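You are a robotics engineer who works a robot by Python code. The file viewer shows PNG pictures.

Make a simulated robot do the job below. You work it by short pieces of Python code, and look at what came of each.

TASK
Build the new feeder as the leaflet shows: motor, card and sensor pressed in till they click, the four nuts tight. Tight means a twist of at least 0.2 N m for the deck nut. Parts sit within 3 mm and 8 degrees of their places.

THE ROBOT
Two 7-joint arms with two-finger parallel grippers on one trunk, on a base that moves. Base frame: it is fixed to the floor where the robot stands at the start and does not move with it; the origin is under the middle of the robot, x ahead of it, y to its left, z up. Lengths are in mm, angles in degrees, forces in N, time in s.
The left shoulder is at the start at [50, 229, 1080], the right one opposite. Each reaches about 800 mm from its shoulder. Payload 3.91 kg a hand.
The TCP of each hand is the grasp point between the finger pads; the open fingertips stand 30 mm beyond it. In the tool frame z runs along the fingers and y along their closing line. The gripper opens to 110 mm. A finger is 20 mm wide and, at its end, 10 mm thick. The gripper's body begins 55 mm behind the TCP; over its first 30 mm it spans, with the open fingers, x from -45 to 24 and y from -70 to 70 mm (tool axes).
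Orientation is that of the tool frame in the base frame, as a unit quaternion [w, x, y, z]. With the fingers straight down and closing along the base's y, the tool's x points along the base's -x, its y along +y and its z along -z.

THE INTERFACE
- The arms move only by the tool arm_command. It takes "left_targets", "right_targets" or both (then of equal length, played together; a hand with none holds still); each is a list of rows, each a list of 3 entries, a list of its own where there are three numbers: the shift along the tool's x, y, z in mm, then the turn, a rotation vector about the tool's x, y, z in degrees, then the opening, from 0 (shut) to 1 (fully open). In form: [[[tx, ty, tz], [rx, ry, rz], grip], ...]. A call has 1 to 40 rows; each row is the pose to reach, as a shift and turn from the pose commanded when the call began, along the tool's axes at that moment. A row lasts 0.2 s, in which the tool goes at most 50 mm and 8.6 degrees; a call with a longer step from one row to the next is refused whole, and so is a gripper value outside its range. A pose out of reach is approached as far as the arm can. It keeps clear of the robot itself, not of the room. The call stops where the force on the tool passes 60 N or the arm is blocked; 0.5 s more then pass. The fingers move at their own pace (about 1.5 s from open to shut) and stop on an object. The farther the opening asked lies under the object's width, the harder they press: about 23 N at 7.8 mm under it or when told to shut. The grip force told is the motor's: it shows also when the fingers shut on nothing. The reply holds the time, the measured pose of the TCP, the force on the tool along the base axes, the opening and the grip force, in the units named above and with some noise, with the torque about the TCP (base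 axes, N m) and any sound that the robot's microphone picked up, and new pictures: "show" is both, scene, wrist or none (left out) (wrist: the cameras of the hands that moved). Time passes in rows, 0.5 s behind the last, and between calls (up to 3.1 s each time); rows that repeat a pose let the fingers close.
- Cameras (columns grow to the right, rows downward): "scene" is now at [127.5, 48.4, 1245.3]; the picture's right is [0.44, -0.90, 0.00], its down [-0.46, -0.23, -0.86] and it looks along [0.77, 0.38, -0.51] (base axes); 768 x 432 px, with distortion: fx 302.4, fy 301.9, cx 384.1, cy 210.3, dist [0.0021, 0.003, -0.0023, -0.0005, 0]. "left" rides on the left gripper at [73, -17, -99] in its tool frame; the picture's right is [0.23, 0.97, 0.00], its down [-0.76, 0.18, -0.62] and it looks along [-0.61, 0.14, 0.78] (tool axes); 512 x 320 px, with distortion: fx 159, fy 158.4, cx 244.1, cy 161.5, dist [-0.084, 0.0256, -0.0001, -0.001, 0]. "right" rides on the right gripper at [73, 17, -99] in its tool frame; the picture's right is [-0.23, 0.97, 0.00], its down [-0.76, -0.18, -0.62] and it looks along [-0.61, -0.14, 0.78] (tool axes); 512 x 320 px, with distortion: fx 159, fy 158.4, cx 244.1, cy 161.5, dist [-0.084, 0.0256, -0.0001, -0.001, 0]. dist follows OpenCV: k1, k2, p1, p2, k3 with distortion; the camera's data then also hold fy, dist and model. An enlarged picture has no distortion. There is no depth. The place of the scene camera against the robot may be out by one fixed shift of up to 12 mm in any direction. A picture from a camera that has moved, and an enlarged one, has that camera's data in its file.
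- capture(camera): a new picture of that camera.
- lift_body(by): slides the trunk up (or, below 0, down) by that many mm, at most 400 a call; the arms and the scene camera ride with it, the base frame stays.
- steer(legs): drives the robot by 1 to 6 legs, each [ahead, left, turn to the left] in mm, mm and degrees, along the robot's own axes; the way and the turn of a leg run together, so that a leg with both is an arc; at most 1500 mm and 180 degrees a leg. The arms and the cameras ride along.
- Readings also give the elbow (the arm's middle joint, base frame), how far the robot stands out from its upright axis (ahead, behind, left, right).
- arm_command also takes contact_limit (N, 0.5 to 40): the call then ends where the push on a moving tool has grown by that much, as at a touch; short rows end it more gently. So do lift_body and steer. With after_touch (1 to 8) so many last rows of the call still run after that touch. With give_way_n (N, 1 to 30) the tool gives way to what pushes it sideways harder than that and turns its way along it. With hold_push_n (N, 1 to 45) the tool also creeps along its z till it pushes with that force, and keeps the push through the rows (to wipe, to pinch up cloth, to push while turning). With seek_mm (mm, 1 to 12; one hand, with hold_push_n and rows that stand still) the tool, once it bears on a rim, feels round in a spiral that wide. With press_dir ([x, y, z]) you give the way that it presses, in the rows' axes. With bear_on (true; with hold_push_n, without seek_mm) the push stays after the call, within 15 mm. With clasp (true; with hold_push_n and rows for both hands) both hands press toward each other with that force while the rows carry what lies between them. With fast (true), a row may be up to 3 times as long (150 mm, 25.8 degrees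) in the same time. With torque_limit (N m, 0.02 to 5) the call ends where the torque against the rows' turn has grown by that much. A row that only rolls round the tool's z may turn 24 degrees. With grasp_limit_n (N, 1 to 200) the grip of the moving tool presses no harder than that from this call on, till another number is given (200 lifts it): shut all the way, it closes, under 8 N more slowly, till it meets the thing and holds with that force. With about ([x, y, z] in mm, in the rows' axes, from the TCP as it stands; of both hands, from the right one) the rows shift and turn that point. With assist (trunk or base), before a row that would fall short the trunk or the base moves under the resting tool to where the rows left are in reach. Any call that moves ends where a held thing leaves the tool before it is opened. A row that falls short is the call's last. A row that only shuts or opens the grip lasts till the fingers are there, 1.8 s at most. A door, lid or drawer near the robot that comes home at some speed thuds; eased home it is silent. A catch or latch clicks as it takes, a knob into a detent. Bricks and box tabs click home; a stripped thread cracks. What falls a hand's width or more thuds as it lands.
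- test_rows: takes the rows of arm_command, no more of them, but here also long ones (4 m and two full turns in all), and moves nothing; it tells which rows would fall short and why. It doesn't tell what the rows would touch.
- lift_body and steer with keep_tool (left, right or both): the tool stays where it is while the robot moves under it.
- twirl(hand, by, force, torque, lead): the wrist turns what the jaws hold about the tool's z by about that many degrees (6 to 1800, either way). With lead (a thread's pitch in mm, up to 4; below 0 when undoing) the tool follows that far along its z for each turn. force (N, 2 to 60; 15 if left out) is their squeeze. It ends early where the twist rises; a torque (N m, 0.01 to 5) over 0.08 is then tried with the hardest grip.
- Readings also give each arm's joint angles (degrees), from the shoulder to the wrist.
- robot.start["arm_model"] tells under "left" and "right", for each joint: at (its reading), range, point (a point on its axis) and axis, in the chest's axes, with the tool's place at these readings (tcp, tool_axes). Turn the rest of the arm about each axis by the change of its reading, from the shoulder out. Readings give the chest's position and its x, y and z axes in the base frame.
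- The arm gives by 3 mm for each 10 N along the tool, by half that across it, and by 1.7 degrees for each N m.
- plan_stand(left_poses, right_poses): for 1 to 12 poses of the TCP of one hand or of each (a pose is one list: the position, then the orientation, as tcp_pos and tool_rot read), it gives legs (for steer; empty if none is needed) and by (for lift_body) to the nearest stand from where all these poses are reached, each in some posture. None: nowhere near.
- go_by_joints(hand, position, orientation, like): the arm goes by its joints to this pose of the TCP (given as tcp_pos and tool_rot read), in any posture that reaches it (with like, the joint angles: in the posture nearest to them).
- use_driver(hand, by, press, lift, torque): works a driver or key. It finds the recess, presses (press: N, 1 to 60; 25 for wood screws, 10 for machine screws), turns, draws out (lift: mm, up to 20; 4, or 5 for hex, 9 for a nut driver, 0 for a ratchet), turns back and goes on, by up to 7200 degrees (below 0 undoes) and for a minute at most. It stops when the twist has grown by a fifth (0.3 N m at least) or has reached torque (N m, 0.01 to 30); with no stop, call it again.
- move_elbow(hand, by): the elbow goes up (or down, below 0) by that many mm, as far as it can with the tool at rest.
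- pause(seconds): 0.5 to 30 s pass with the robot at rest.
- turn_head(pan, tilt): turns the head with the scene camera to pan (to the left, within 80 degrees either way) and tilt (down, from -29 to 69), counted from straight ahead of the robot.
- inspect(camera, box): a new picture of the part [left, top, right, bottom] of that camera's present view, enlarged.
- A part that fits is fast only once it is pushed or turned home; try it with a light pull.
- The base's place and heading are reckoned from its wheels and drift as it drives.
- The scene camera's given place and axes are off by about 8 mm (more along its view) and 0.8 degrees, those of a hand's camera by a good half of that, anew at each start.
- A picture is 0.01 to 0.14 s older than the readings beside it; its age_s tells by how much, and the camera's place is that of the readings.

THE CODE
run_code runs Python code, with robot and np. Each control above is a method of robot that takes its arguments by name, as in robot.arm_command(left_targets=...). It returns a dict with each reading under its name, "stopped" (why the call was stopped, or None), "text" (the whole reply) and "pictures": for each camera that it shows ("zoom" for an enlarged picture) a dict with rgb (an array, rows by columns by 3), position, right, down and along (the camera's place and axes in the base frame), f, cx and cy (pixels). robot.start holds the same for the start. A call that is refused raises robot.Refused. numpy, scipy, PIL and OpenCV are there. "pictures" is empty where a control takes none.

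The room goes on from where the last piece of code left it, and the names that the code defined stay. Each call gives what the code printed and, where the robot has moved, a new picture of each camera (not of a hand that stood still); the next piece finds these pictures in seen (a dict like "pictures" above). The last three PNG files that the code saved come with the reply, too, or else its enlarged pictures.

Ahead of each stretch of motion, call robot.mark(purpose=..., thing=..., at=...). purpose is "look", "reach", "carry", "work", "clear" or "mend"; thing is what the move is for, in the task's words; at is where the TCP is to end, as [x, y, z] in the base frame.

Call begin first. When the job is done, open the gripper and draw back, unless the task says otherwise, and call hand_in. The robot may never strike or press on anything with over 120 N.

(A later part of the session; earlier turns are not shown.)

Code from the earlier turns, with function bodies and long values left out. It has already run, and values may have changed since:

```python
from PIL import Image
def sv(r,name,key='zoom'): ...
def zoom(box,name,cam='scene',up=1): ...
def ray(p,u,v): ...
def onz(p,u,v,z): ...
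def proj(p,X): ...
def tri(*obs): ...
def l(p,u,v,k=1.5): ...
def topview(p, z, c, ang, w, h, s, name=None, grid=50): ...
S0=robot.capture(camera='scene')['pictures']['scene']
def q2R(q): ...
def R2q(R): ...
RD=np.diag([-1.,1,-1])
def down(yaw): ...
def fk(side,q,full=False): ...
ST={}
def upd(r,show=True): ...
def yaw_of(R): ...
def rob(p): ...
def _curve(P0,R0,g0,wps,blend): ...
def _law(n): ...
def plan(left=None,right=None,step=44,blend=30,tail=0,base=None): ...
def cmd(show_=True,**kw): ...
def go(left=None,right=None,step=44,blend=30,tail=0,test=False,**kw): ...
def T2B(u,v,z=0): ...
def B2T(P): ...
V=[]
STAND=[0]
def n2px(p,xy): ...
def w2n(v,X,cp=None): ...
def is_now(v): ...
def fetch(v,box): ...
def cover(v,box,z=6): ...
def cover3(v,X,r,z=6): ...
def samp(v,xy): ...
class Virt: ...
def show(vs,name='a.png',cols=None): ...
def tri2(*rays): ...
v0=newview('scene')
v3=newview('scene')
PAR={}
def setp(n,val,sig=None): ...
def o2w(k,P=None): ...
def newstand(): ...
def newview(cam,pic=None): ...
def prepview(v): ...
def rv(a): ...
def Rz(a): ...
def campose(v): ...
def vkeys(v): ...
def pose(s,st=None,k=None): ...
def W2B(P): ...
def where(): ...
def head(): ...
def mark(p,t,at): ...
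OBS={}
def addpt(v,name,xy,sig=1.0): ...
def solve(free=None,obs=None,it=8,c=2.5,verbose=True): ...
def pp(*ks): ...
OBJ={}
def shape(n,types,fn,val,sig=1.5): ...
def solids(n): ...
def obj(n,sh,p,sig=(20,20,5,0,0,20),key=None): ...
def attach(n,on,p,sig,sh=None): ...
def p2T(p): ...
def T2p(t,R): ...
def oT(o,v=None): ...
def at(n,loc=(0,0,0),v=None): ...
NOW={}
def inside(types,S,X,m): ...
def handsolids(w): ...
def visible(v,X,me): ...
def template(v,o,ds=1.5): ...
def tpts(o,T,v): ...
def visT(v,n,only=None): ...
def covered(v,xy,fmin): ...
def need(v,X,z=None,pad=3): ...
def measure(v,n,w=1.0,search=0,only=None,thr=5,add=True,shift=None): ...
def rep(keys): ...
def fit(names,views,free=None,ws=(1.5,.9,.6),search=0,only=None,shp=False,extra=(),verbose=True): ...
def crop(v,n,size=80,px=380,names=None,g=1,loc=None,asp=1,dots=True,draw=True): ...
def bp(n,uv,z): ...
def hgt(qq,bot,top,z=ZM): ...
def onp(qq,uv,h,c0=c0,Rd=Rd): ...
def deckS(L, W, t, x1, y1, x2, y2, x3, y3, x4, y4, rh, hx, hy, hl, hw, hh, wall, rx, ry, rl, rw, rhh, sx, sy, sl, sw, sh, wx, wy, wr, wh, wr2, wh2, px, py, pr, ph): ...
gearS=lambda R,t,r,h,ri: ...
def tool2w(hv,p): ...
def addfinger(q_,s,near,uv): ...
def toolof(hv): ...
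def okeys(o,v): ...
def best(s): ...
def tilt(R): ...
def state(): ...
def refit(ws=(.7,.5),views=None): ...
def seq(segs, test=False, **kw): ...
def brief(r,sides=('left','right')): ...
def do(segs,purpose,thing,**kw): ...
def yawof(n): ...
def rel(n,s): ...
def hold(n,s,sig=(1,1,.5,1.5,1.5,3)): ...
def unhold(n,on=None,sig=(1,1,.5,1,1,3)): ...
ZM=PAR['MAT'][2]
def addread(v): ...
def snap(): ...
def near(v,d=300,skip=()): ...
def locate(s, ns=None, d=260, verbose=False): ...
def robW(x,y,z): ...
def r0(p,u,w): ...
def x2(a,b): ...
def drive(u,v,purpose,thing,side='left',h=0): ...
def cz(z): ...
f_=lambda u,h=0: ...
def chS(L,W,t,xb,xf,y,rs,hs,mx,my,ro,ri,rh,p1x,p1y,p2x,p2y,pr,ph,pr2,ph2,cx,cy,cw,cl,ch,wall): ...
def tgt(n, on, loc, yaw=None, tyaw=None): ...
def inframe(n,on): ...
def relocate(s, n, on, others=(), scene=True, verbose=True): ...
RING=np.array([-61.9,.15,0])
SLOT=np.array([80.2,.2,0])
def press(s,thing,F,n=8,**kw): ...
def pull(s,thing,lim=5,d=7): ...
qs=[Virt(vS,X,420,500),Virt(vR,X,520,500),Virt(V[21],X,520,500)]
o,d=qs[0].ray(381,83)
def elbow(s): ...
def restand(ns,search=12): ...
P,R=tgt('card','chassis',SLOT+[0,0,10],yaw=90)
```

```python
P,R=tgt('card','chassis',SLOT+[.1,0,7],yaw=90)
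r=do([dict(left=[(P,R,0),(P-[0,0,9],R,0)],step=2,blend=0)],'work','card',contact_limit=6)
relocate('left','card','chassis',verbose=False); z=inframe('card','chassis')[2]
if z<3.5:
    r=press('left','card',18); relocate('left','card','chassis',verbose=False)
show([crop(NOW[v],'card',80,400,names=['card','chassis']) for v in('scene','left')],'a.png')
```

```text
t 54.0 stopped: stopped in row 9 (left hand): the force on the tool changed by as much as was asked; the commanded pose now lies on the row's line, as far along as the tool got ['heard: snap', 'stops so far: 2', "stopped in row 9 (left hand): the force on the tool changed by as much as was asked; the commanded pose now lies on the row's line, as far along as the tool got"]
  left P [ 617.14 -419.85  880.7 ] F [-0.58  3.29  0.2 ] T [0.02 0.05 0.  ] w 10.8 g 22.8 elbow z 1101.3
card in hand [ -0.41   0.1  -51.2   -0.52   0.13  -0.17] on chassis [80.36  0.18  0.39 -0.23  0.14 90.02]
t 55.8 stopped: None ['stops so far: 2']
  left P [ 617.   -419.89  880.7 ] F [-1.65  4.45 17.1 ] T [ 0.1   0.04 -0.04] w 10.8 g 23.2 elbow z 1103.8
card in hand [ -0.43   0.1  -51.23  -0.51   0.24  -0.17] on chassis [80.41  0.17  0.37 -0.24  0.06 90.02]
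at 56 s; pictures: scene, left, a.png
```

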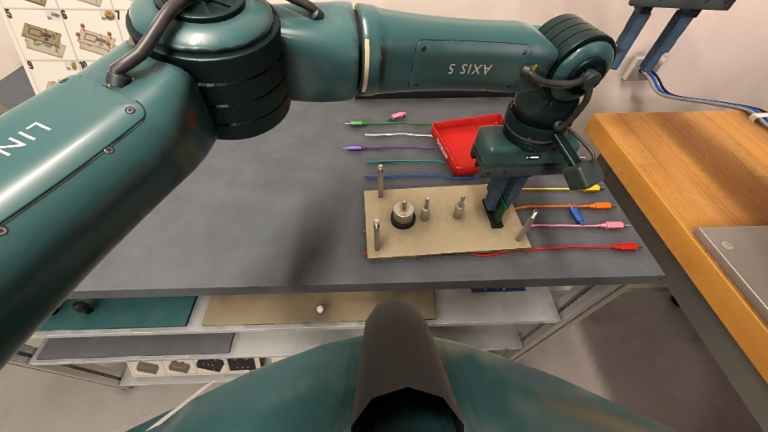

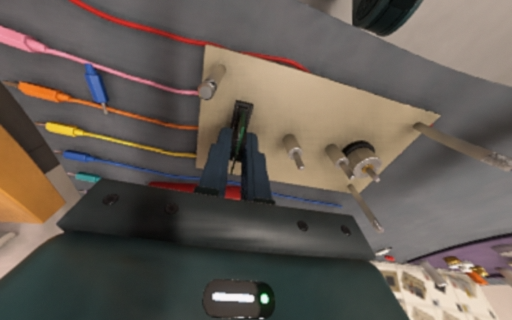

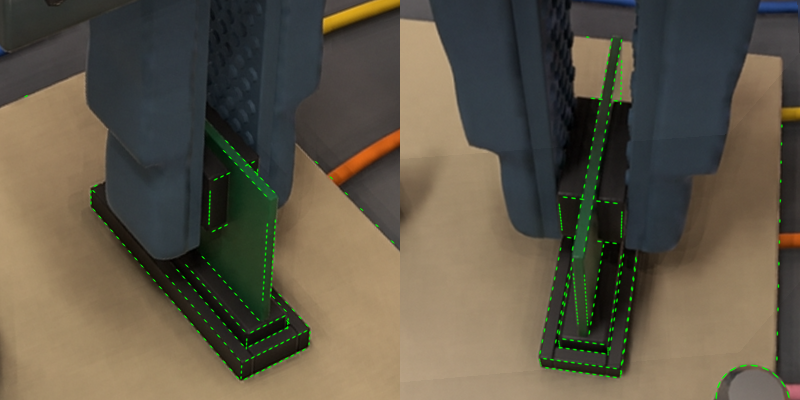

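```python
z0=ST['left_tcp_pos'][2]; r=pull('left','card',lim=21.5,d=14)
assert r['left_contact_force'][2]<-2 and abs(r['left_tcp_pos'][2]-z0)<1
attach('card',OBJ['chassis'],[80.3,.2,.3,0,0,90],[.3,.3,.5,.3,.3,.3])
P,R=best('left'); pb=at('blue')
r=do([dict(left=.24),dict(left=[(P+[0,0,65],R,.24)])],'clear','card')
r=do([dict(left=[([600,-200,965],down(12),.3),([pb[0],pb[1]-40,960],down(25),.3),([pb[0],pb[1],ZM+62],down(25),.3)])],'reach','blue gear')
locate('left',verbose=True); print(rel('blue','left'))
show([crop(NOW['left'],'blue',110,500),crop(NOW['scene'],'chassis',270,800,asp=.62,names=['chassis','motor','card'])],'a.png')
```

```text
t 59.0 stopped: None ['heard: pop', 'stops so far: 2']
  left P [ 615.37 -421.38  887.2 ] F [-0.1  -0.18 -0.5 ] T [-0.02  0.    0.  ] w 10.8 g 23.7 elbow z 1110.3
Traceback (most recent call last):
  File "code50", line 3, in <module>
    assert r['left_contact_force'][2]<-2 and abs(r['left_tcp_pos'][2]-z0)<1
           ^^^^^^^^^^^^^^^^^^^^^^^^^^^^^^^^^^^^^^^^^^^^^^^^^^^^^^^^^^^^^^^^
AssertionError
at 59 s; pictures: scene, left
```

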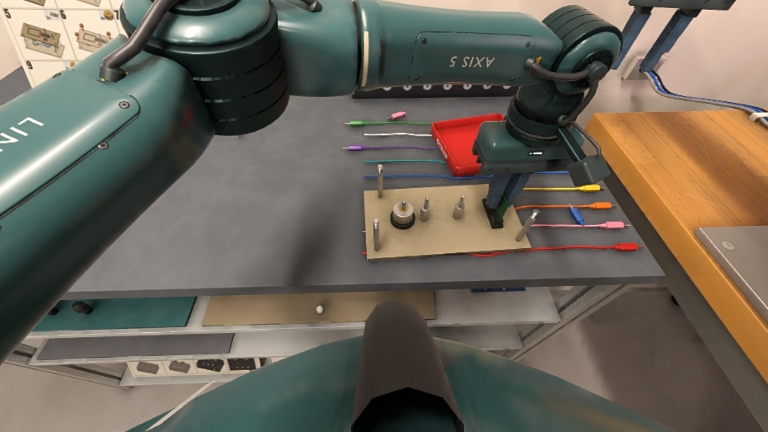

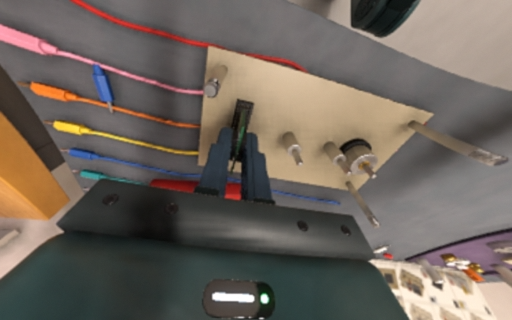

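```python
def reheld(n):
    o=OBJ[n]; attach(n,o['on'],PAR[o['key']].copy(),[.4,.2,.5,.4,.6,.3])
reheld('card'); relocate('left','card','chassis',verbose=False)
P,R=tgt('card','chassis',SLOT+[.1,0,7.5],yaw=90)
r=do([dict(left=[(P,R,0)],step=1.5,tail=1)],'mend','card',contact_limit=6)
relocate('left','card','chassis',verbose=False)
```

```text
card in hand [ -0.3    0.17 -51.47  -0.41   0.66  -0.17] on chassis [81.5  -0.72  6.96 -0.78  0.15 90.01]
t 60.3 stopped: None ['stops so far: 2']
  left P [ 617.45 -418.88  886.5 ] F [ 0.46  0.21 -0.1 ] T [ 0.02 -0.    0.  ] w 10.8 g 22.8 elbow z 1109.1
card in hand [ -0.31   0.17 -51.44  -0.38   0.64  -0.09] on chassis [79.27  1.59  6.83  0.3   0.21 90.09]
at 60 s; pictures: scene, 449_zoom.png, 450_zoom.png, 451_zoom.png
```

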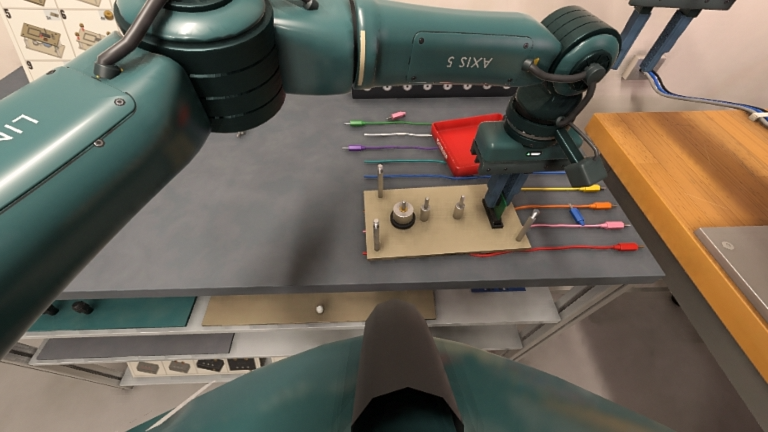

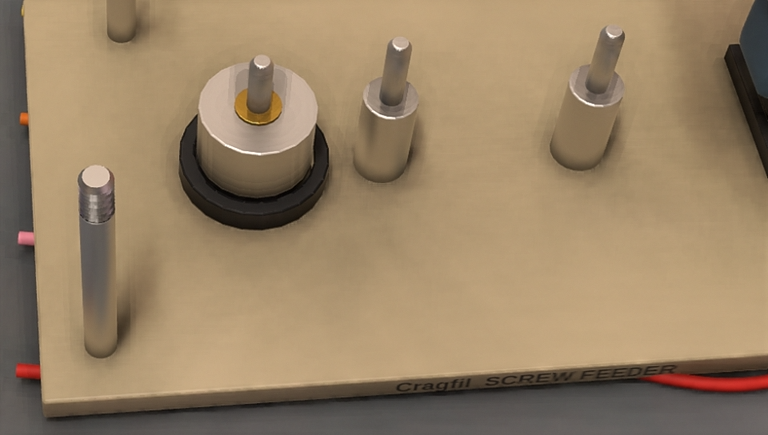

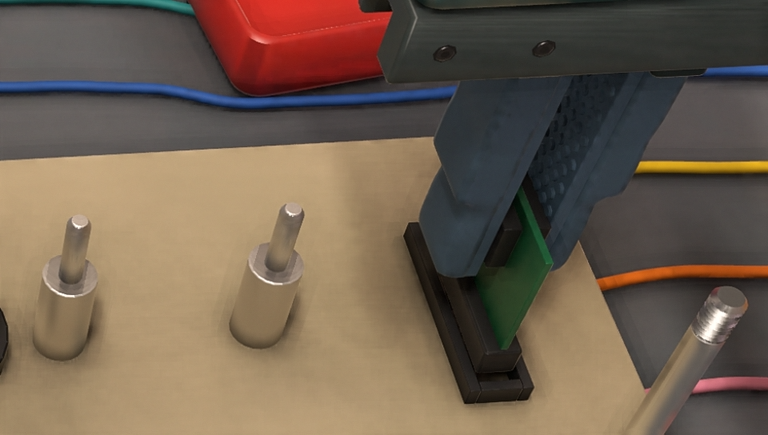

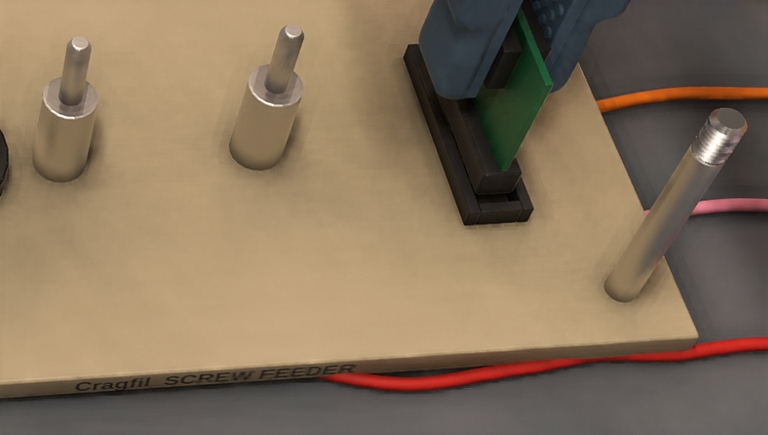

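```python
P,R=tgt('card','chassis',SLOT+[.15,.25,10.5],yaw=90)
r=do([dict(left=[(P,R,0)],step=3),dict(left=[(P-[0,0,12],R,0)],step=2)],'mend','card',contact_limit=8)
relocate('left','card','chassis',verbose=False)
```

```text
t 62.6 stopped: stopped in row 9 (left hand): the force on the tool changed by as much as was asked; the commanded pose now lies on the row's line, as far along as the tool got ['stops so far: 2', "stopped in row 9 (left hand): the force on the tool changed by as much as was asked; the commanded pose now lies on the row's line, as far along as the tool got"]
  left P [ 614.27 -419.85  887.2 ] F [-0.57  0.2   0.  ] T [-0.03  0.01 -0.01] w 10.8 g 23.0 elbow z 1108.7
card in hand [ -0.3    0.16 -51.45  -0.39   0.61  -0.08] on chassis [80.28 -1.56  6.38 -0.21  0.01 90.02]
at 63 s; pictures: scene, 468_zoom.png, 469_zoom.png, 470_zoom.png
```

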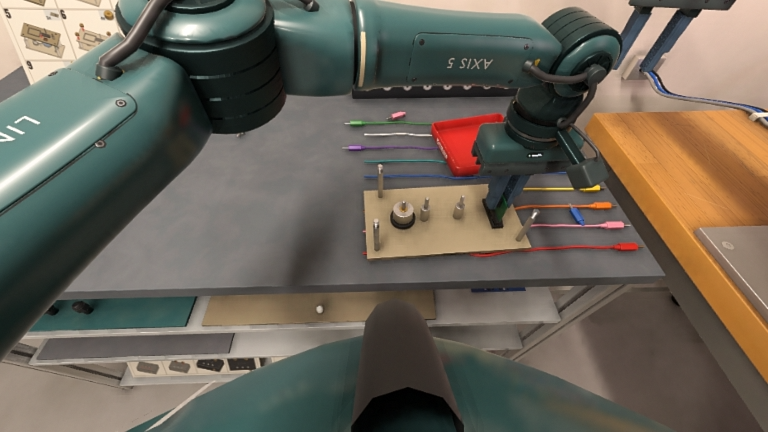

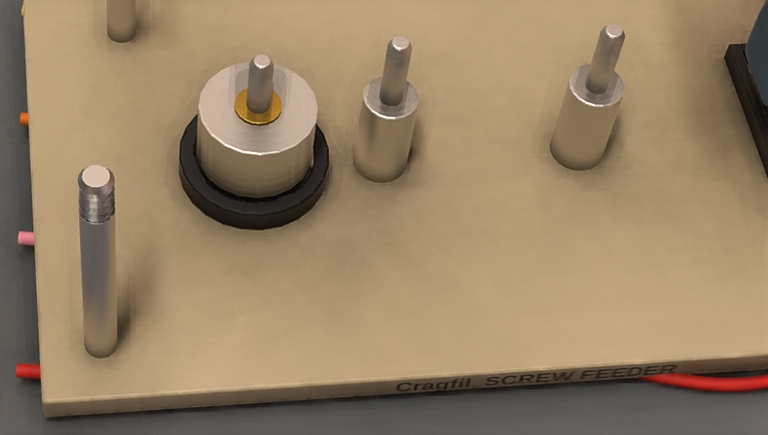

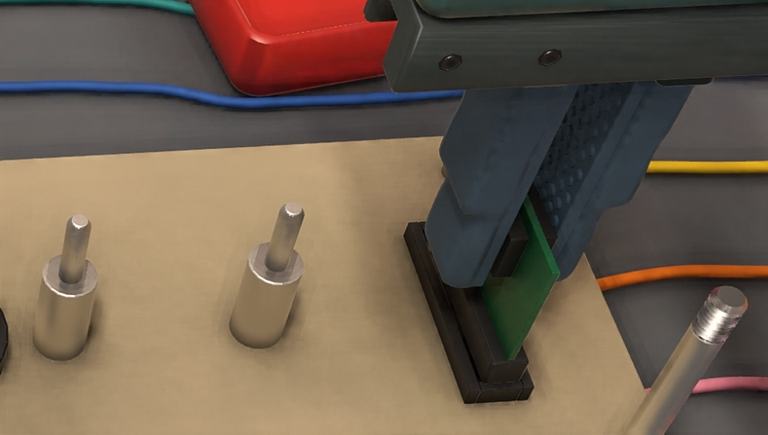

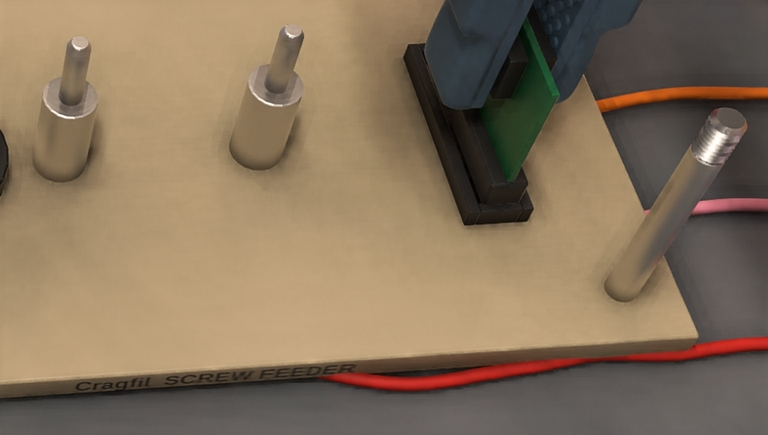

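```python
r=press('left','card',12,n=3,seek_mm=3)
relocate('left','card','chassis',verbose=False)
```

```text
t 66.7 stopped: stopped in row 3 (left hand): it sank and bears again, or is held from two sides; the commanded pose is now the measured one ['the left tool went since the first touch: [1.5, 1.1, -5.9]', 'heard: snap', 'stops so far: 2', 'stopped in row 3 (left hand): it sank and bears again, or is held from two sides; the commanded pose is now the measured one']
  left P [ 616.46 -420.04  882.  ] F [-2.55  0.15 -0.7 ] T [-0.03  0.04  0.04] w 10.8 g 22.8 elbow z 1104.0
card in hand [ -0.33   0.17 -51.44  -0.38   0.63  -0.06] on chassis [80.42  0.35  0.22 -0.47 -0.3  90.01]
at 67 s; pictures: scene, left, 486_zoom.png, 487_zoom.png, 488_zoom.png
```

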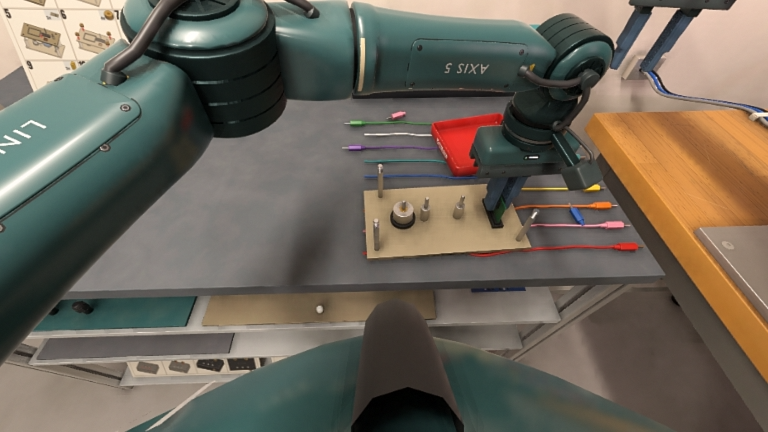

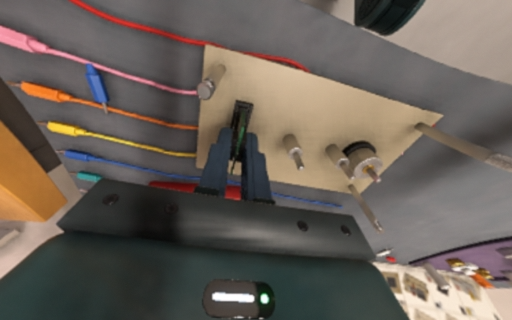

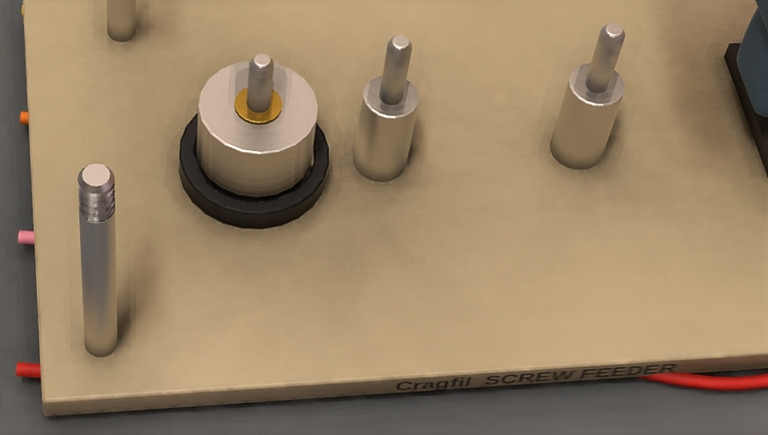

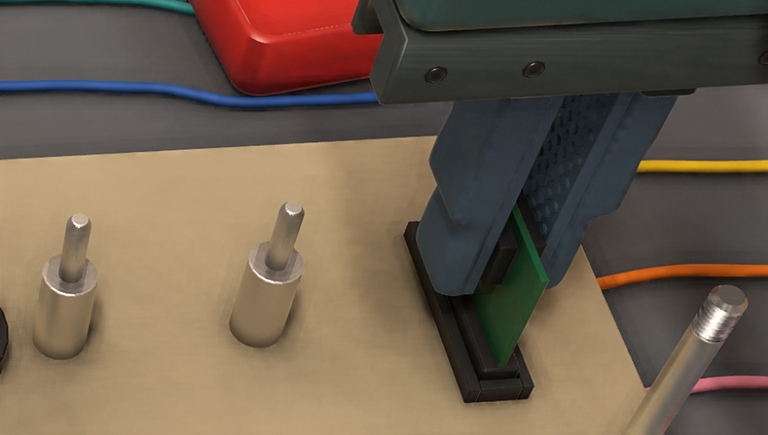

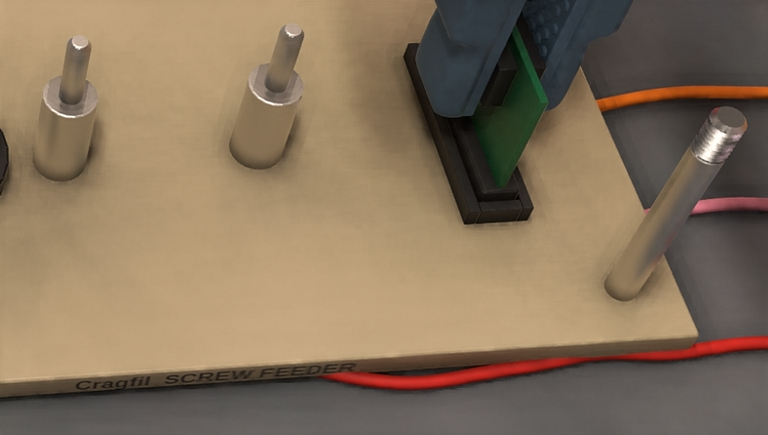

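```python
z0=ST['left_tcp_pos'][2]; mark('work','card',best('left')[0])
r=cmd(False,left_targets=[[[0,0,-z],[0,0,0],0] for z in(.4,.8,1.1,1.1,1.1)],contact_limit=2.2); brief(r,['left']); snap(); print(r['left_tcp_pos'][2]-z0)
```

```text
t 68.0 stopped: stopped in row 4 (left hand): the force on the tool changed by as much as was asked; the commanded pose now lies on the row's line, as far along as the tool got ['stops so far: 2', "stopped in row 4 (left hand): the force on the tool changed by as much as was asked; the commanded pose now lies on the row's line, as far along as the tool got"]
  left P [ 616.46 -420.04  882.  ] F [-1.06  0.36 -0.6 ] T [-0.   -0.01  0.  ] w 10.8 g 23.2 elbow z 1104.0
0.0
at 68 s; pictures: scene
```

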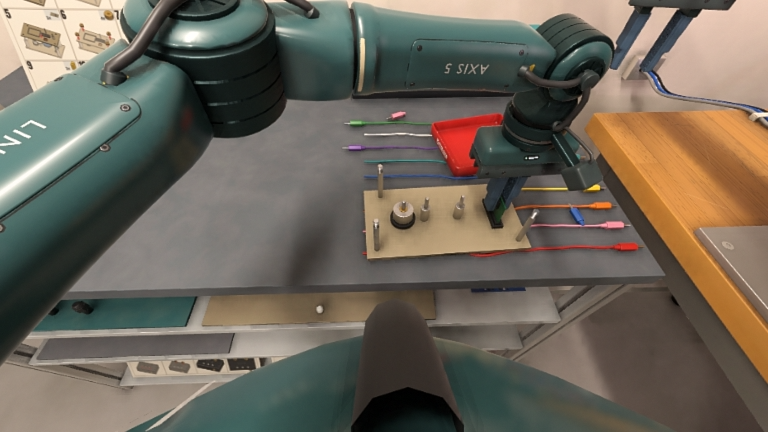

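```python
attach('card',OBJ['chassis'],[80.3,.2,.3,0,0,90],[.3,.3,.5,.3,.3,.3])
P,R=best('left'); pb=at('blue')
S1_=[dict(left=.24),dict(left=[(P+[0,0,75],R,.24),([600,-200,965],down(12),.3),([pb[0],pb[1]-50,955],down(25),.3),([pb[0],pb[1],ZM+62],down(25),.3)])]
r=do(S1_,'reach','blue gear')
locate('left',verbose=True); print(rel('blue','left'))
fit(['card','motor'],[NOW['scene']],extra=['V%d'%NOW['scene']['id']]); print(inframe('card','chassis'),inframe('motor','chassis'))
show([crop(NOW['left'],'blue',110,500),crop(NOW['scene'],'chassis',270,800,asp=.62,names=['chassis','motor','card'])],'a.png')
```

```text
t 73.2 stopped: None ['stops so far: 2']
  left P [587.63 332.72 886.6 ] F [ 0.04 -0.14  0.7 ] T [0.03 0.02 0.02] w 32.8 g 0.0 elbow z 1078.7
  v83 left OsR_39 n122 found0.99 med0.05 in0.92
  v83 left On4_45 n60 found1.00 med0.11 in0.80
  v83 left Oblue_51 n81 found0.98 med0.08 in0.89
  v83 left Ored_55 n130 found0.99 med0.11 in0.98
  v83 left Oyellow_57 n187 found0.96 med0.11 in0.93
  v83 left Ohopper_65 n353 found0.96 med0.08 in0.96
located left 933 med 0.09 [-0.06  1.6  -0.02 -0.    0.05 -0.1 ]
[ -0.62   1.2  -59.51   0.12  -0.27 -24.89]
  v82 scene Ocard_158 n233 found1.00 med0.11 in0.79
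  v82 scene Omotor_116 n238 found0.98 med0.07 in0.92
[80.27  0.19  0.51  0.01 -0.29 90.09] [-61.99   0.14   0.83   0.08   0.04  -0.  ]
at 73 s; pictures: scene, left, a.png
```

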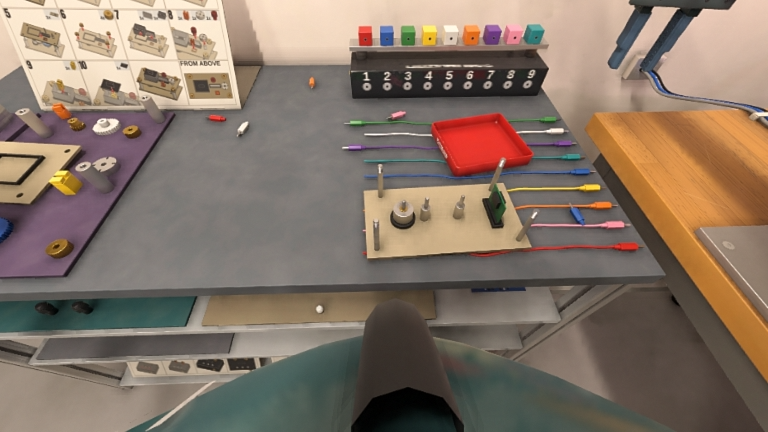

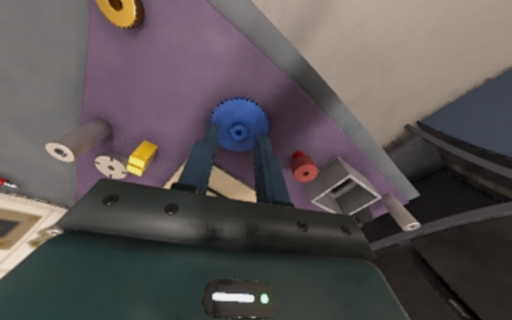

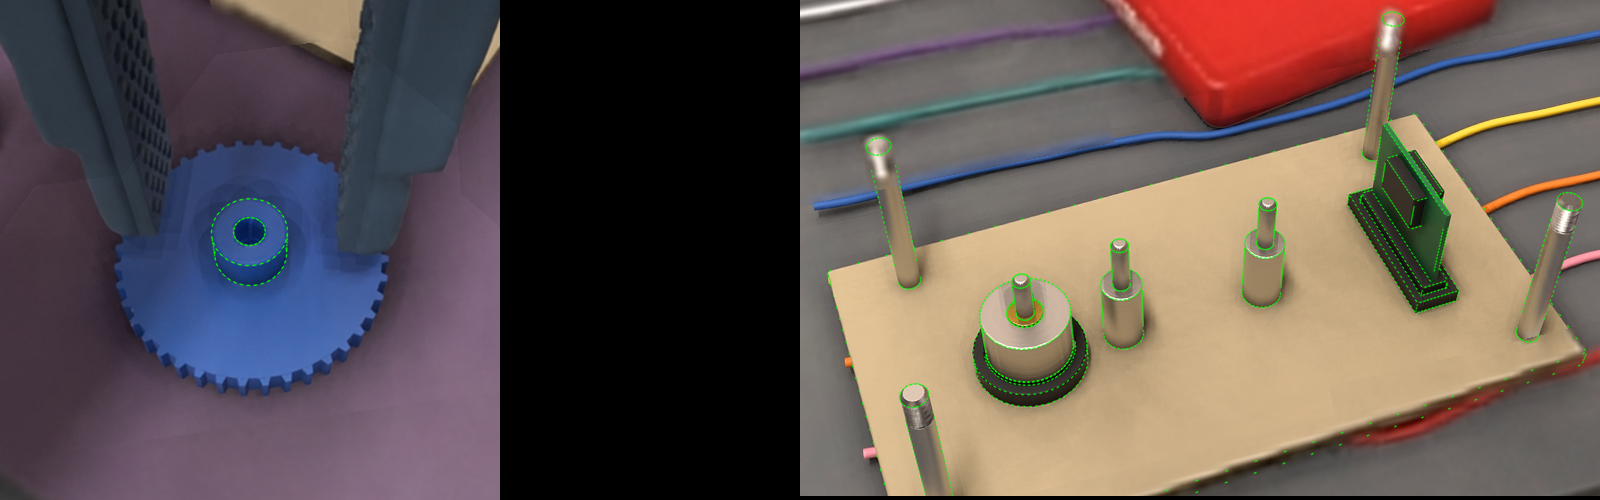

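```python
lib=r'''
def grab(s,n,thing,P,R,wrange,scene=False,step=5,sig=(1,1,.4,1.2,1.2,3),d=260):
    r=do([{s:[(P,R,None)],'step':step}],'reach',thing,contact_limit=10)
    assert r['stopped'] is None
    locate(s,d=d); e=rel(n,s); print('before closing',e)
    r=do([{s:0,'n':1}],'reach',thing)
    return held(s,n,wrange,scene,sig,d)
def held(s,n,wrange,scene=False,sig=(1,1,.4,1.2,1.2,3),d=260):
    w=ST[s+'_grip_width']; assert wrange[0]<w<wrange[1],w
    locate(s,near(NOW[s],d,(n,))); hold(n,s,sig)
    fit(n,[NOW[s]]+([NOW['scene']] if scene else []),search=2.5,ws=(1,.6)); print(n,'in hand',PAR[OBJ[n]['key']])
def take(s,n,thing,P,R,wrange,scene=False,step=5,sig=(1,1,.4,1.2,1.2,3),d=260):
    # down and shut in one call
    r=do([{s:[(P,R,None)],'step':step},{s:0,'n':2}],'reach',thing)
    assert r['stopped'] is None
    held(s,n,wrange,scene,sig,d)
'''
open('lib9.py','w').write(lib); exec(lib)
take('left','blue','blue gear',at('blue',(0,0,40.5)),down(25),(13,17),step=8)
show([crop(NOW['left'],'blue',90,450)],'a.png')
```

```text
t 75.2 stopped: None ['stops so far: 2']
  left P [586.27 333.36 868.7 ] F [0.4  0.92 0.5 ] T [0.01 0.02 0.01] w 14.2 g 22.9 elbow z 1078.3
located left 682 med 0.09 [-1.83 -0.38  0.63  0.06  0.06 -0.14]
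  v86 left Oblue_165 n47 found1.00 med0.05 in1.00
blue in hand [  0.82   0.32 -40.95  -0.25  -0.37 -24.97]
at 75 s; pictures: scene, left, a.png
```

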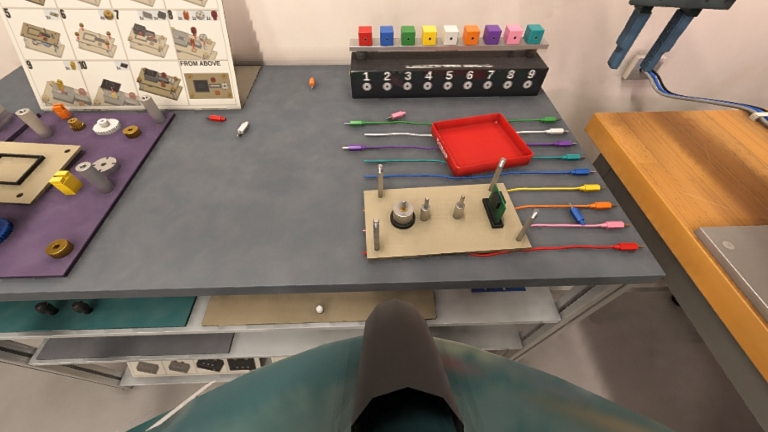

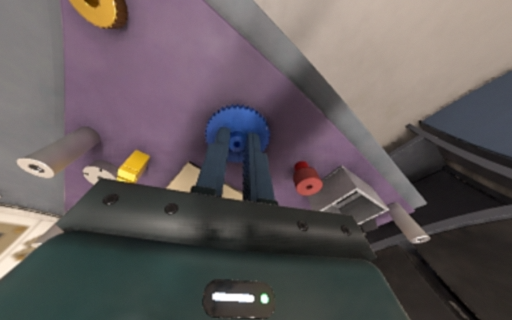

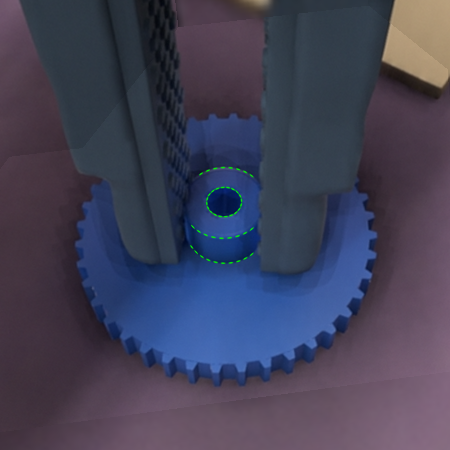

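```python
POST1=np.array([-28.4,.13,0]);POST2=np.array([24.13,.19,0])
P0,R0=best('left'); P,R=tgt('blue','chassis',POST2+[0,0,53],tyaw=8)
r=do([dict(left=[(P0+[0,0,95],R0,0),([P[0],P[1],965],R,0),(P,R,0)],blend=40)],'carry','blue gear')
reheld('blue'); relocate('left','blue','chassis',others=['motor','card'])
show([crop(NOW[v],'blue',110,450,names=['blue','chassis']) for v in('scene','left')],'a.png')
```

```text
t 79.8 stopped: None ['stops so far: 2']
  left P [ 615.5  -363.73  923.5 ] F [0.1  0.18 1.2 ] T [0.   0.01 0.01] w 14.2 g 22.8 elbow z 1107.2
  v89 left Ochassis_97 n731 found0.98 med0.12 in0.91
  v89 left Omotor_116 n227 found0.95 med0.10 in0.93
  v89 left Ocard_158 n232 found0.99 med0.20 in0.64
  v88 scene Ochassis_97 n807 found0.99 med0.07 in0.90
  v89 left Oblue_169 n46 found1.00 med0.07 in1.00
  v88 scene Oblue_169 n33 found1.00 med0.03 in0.97
blue in hand [  0.99   0.37 -40.98  -0.31  -0.43 -24.97] on chassis [23.39  2.74 55.1  -0.26 -0.25 69.83]
at 80 s; pictures: scene, left, a.png
```

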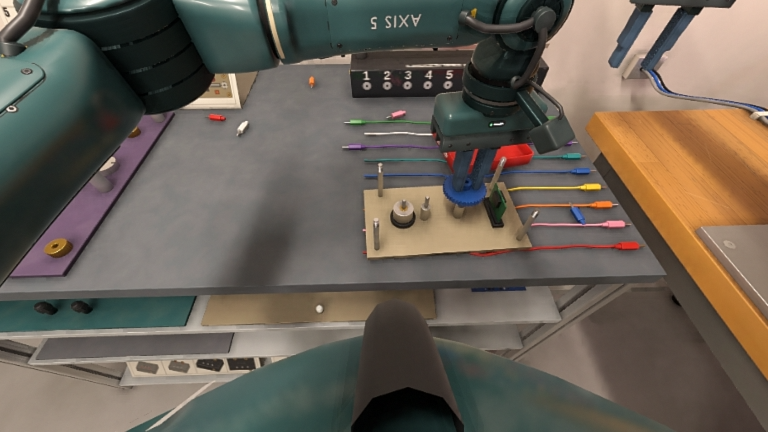

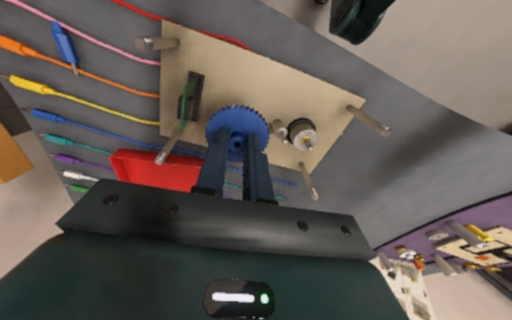

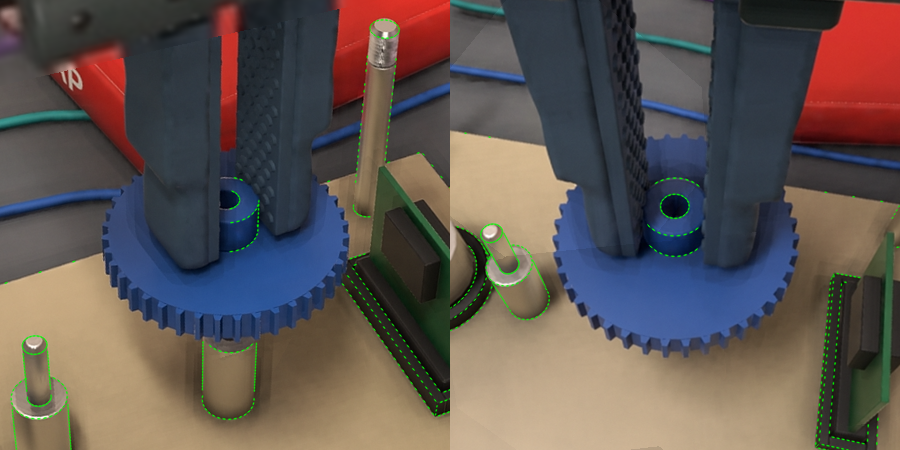

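```python
lib=r'''
def shrink(e):
    n=np.linalg.norm(e); return e*(1-min(.35,.7/max(n,1e-6)))
def lower(s,n,thing,on,loc,zrim,zseat,yaw=None,lim=5,step=3,others=(),over=1.5,tl=.7):
    # correct on the way down to the rim, then on to the seat, till a touch
    cur=inframe(n,on); e=shrink(np.array(loc[:2])-cur[:2]); P0,R0=best(s)
    y=cur[5] if yaw is None else cur[5]+(yaw-cur[5]+180)%360-180
    xy=cur[:2]+e; t,R=oT(OBJ[on]); h,H=p2T(PAR[OBJ[n]['key']])
    tt=cur[3:5]*(1-tl) if np.linalg.norm(cur[3:5])>.6 else cur[3:5]
    Q=R@p2T([0,0,0,*tt,y])[1]@H.T; f=lambda z:(t+R@np.r_[xy,z]-Q@h,Q@RD,None)
    z1=min(zrim+1.5,cur[2]-.3)
    r=do([{s:[f(z1),f(zseat-over)],'step':step,'blend':0}],'carry',thing,contact_limit=lim)
    relocate(s,n,on,others,verbose=False); return inframe(n,on)
def seek(s,n,thing,on,F=8,mm=3,others=(),**kw):
    r=press(s,thing,F,n=3,seek_mm=mm,**kw); relocate(s,n,on,others,verbose=False); return inframe(n,on)
def blank(): Image.new('RGB',(8,8)).save('a.png')
'''
open('lib10.py','w').write(lib); exec(lib)
c=lower('left','blue','blue gear','chassis',POST2,47.3,27)
show([crop(NOW[v],'blue',90,380,names=['blue','chassis']) for v in('scene','left')],'a.png')
```

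```text
t 83.0 stopped: stopped in row 12 (left hand): the force on the tool changed by as much as was asked; the commanded pose now lies on the row's line, as far along as the tool got ['stops so far: 2', "stopped in row 12 (left hand): the force on the tool changed by as much as was asked; the commanded pose now lies on the row's line, as far along as the tool got"]
  left P [ 611.52 -362.65  897.  ] F [ 0.29 -0.5   0.5 ] T [-0.01 -0.03  0.04] w 14.2 g 23.2 elbow z 1096.7
blue in hand [  1.04   0.39 -41.03  -0.26  -0.49 -24.97] on chassis [23.86 -0.03 27.79 -0.23 -0.2  69.87]
at 83 s; pictures: scene, left, a.png
```

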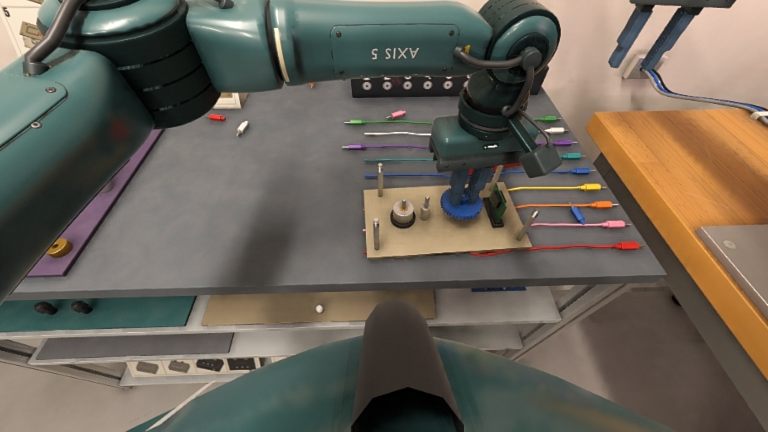

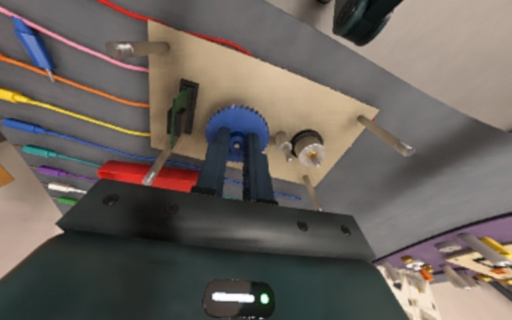

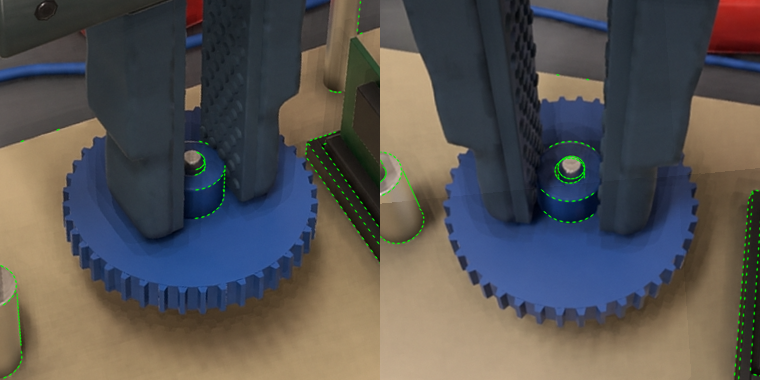

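```python
def vray(v,u,w):
    o,R=campose(v); _,d=ray(v['full'],u,w); d=R@(v['R0'].T@d); return o,d
print('leaflet TL',tri2(vray(v0,503,118),r0(S0,191,97)),'BL',tri2(vray(v0,473,248),vray(V[19],247,111)),'BR',tri2(vray(v0,719,309),vray(V[19],443,107)),'mid L',tri2(vray(v3,329,10),r0(S0,193,137)))
attach('blue',OBJ['chassis'],[*POST2[:2],27.5,0,0,0],[.3,.3,1,.5,.5,0])
P,R=best('left')
r=do([dict(left=.26),dict(left=[(P+[0,0,60],R,.26),(robW(540,229,990),down(10),.3)])],'clear','blue gear')
fit('blue',[NOW['scene']],extra=['V%d'%NOW['scene']['id']]); print(inframe('blue','chassis'))
r=drive(208,124,'reach','pinion'); restand(['deck','n4','n3','white','pinion','sR'])
blank()
```

```text
leaflet TL (array([1051.05,  478.47, 1082.87]), [0.17, 0.17]) BL (array([908.56, 475.24, 827.22]), [1.2, 1.2]) BR (array([923.79,  54.43, 826.82]), [0.76, 0.76]) mid L (array([988.07, 472.94, 988.2 ]), [0.56, 0.56])
t 86.3 stopped: None ['stops so far: 2']
  left P [750.56 -18.22 991.2 ] F [-0.57  0.2  -0.1 ] T [ 0.03 -0.04  0.  ] w 33.0 g 0.1 elbow z 1123.8
  v94 scene Oblue_173 n76 found0.99 med0.07 in0.92
[24.04  0.11 27.17  0.48 -0.15 -0.  ]
t 90.2 stopped: None ['stops so far: 2']
  left P [751.65 355.86 991.9 ] F [ 0.79 -0.43 -0.7 ] T [0.   0.02 0.01] w 33.0 g 0.1 elbow z 1125.1
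  right P [ 784.97 -246.14 1011.4 ] F [0.01 0.22 0.  ] T [-0.01 -0.    0.  ] w 35.1 g 0.0 elbow z 1126.4
at [209.94 124.36  -0.29] [623.0, 295.0, 468.0, 482.0]
stand [208.81 123.97  -0.46] deck 0.08/0.98; n4 0.15/1.00; n3 0.09/1.00; white 0.18/1.00; pinion 0.13/1.00; sR 0.05/1.00
at 90 s; pictures: scene, right, left, a.png
```

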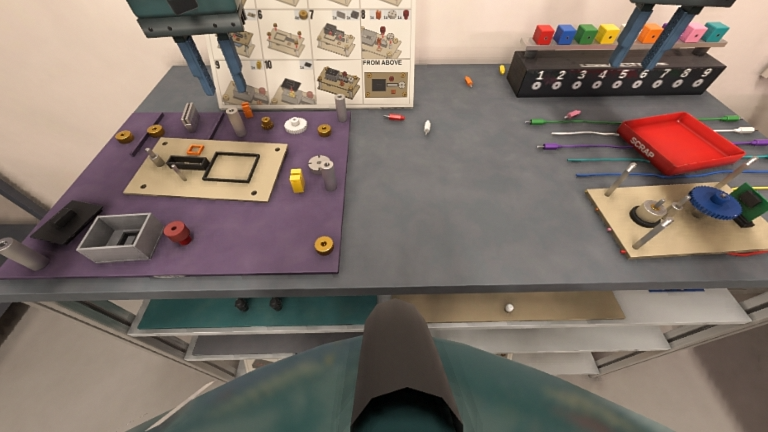

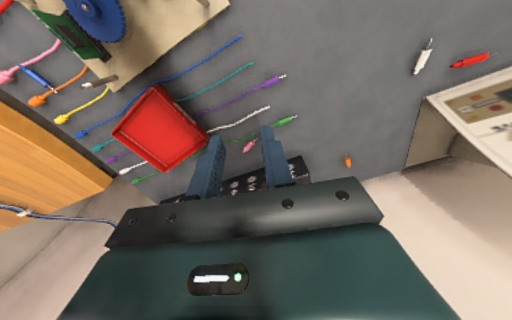

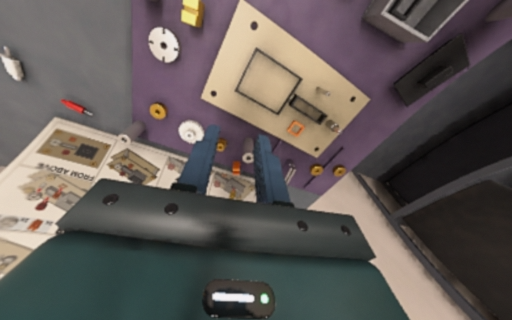

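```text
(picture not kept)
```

```python
P=at('pinion',(0,0,60))
r=do([dict(left=[(P+[0,0,40],down(10),.27),(P,down(10),.27)],step=36)],'reach','pinion')
locate('left',['pinion','white','deck','sB','n3','sensor']); fit('pinion',[NOW['left'],NOW['scene']],shp=True); print(rel('pinion','left'),PAR['Dpinion'],ST['left_joint angles'])
show([crop(NOW[v],'pinion',90,380) for v in('scene','left')],'a.png')
```

```text
t 92.0 stopped: None ['stops so far: 2']
  left P [845.87 351.68 887.  ] F [ 0.14  1.29 -0.4 ] T [0.01 0.02 0.03] w 30.0 g 0.0 elbow z 1077.3
located left 1037 med 0.11 [ 0.77  0.41 -0.34 -0.16 -0.18 -0.06]
  v101 left Opinion_49 n82 found1.00 med0.08 in0.93
  v100 scene Opinion_49 n83 found1.00 med0.07 in0.88
[  1.34   1.87 -60.11   0.03   0.17 -10.13] [11.    8.08  7.98 17.63  3.2 ] [90.3, 20.2, -90.9, 40.8, -89.3, 89.7, -149.0]
at 92 s; pictures: scene, left, a.png
```

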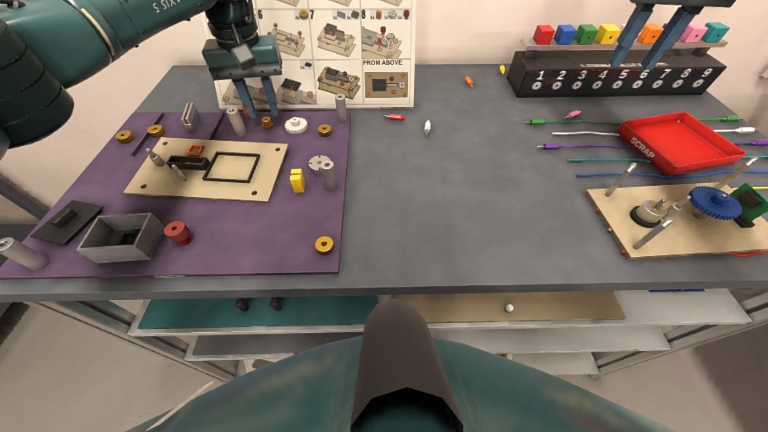

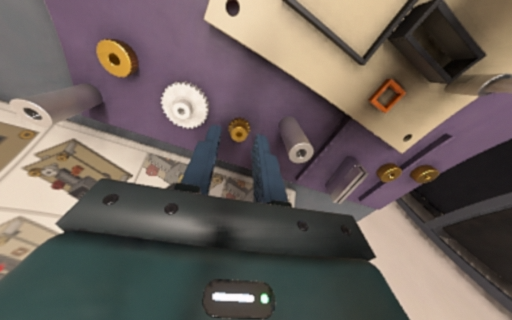

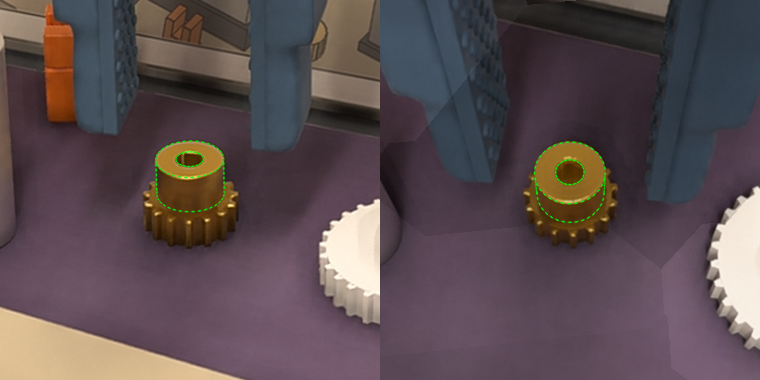

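```python
def aim(s,P):
    P0=best(s)[0]; return np.r_[P0[:2]+shrink(np.array(P[:2])-P0[:2]),P[2]]
take('left','pinion','pinion',aim('left',at('pinion',(0,0,40.5))),down(10),(13,17),step=8,scene=True)
P0,R0=best('left')
r=do([dict(left=[(P0+[-15,0,85],R0,0),(robW(400,-135,965),down(10),0)],blend=40)],'carry','pinion')
r=drive(207,-140,'carry','pinion'); restand(['chassis'])
P,R=tgt('pinion','chassis',RING+[0,0,50],tyaw=10)
r=do([dict(left=[(P+[0,0,25],R,0),(P,R,0)],step=25,blend=10)],'carry','pinion')
reheld('pinion'); relocate('left','pinion','chassis',others=['motor'])
show([crop(NOW[v],'pinion',90,380,names=['pinion','chassis','motor']) for v in('scene','left')],'a.png')
```

```text
t 93.9 stopped: None ['stops so far: 2']
  left P [846.54 356.13 868.4 ] F [-0.12  0.41  0.4 ] T [0.   0.02 0.03] w 14.1 g 23.1 elbow z 1068.5
located left 1101 med 0.12 [ 0.84 -1.05  0.09 -0.24 -0.23 -0.02]
  v104 left Opinion_187 n46 found1.00 med0.07 in0.87
  v103 scene Opinion_187 n42 found1.00 med0.12 in0.90
pinion in hand [  0.83   0.51 -40.24   0.23   0.23 -12.19]
t 97.2 stopped: None ['stops so far: 2']
  left P [611.76 -14.12 966.9 ] F [ 0.29 -0.5  -0.2 ] T [-0.02  0.   -0.01] w 14.1 g 23.0 elbow z 1127.5
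t 100.2 stopped: None ['stops so far: 2']
  left P [ 609.64 -283.25  966.6 ] F [0.7  0.64 0.2 ] T [-0.03 -0.03 -0.03] w 14.1 g 23.3 elbow z 1128.1
  right P [ 779.68 -516.58 1011.8 ] F [ 0.19 -0.9   1.  ] T [0.03 0.01 0.03] w 35.1 g 0.0 elbow z 1126.4
at [ 204.96 -144.98   -0.26] [623.0, 295.0, 295.0, 482.0]
stand [ 205.52 -142.51   -0.34] chassis 0.07/0.99
t 101.3 stopped: None ['stops so far: 2']
  left P [ 608.16 -277.92  920.9 ] F [-0.02 -0.45 -0.5 ] T [-0.03  0.01 -0.01] w 14.1 g 22.9 elbow z 1104.5
  v113 left Ochassis_97 n575 found0.98 med0.08 in0.83
  v113 left Omotor_116 n161 found0.98 med0.08 in0.96
  v112 scene Ochassis_97 n722 found0.96 med0.06 in0.90
  v113 left Opinion_198 n46 found1.00 med0.10 in0.93
  v112 scene Opinion_198 n27 found1.00 med0.09 in0.89
pinion in hand [  0.5    0.45 -40.17   0.13   1.25 -12.19] on chassis [-61.81  -0.48  51.58  -1.1   -0.26  84.74]
at 101 s; pictures: scene, right, left, a.png
```

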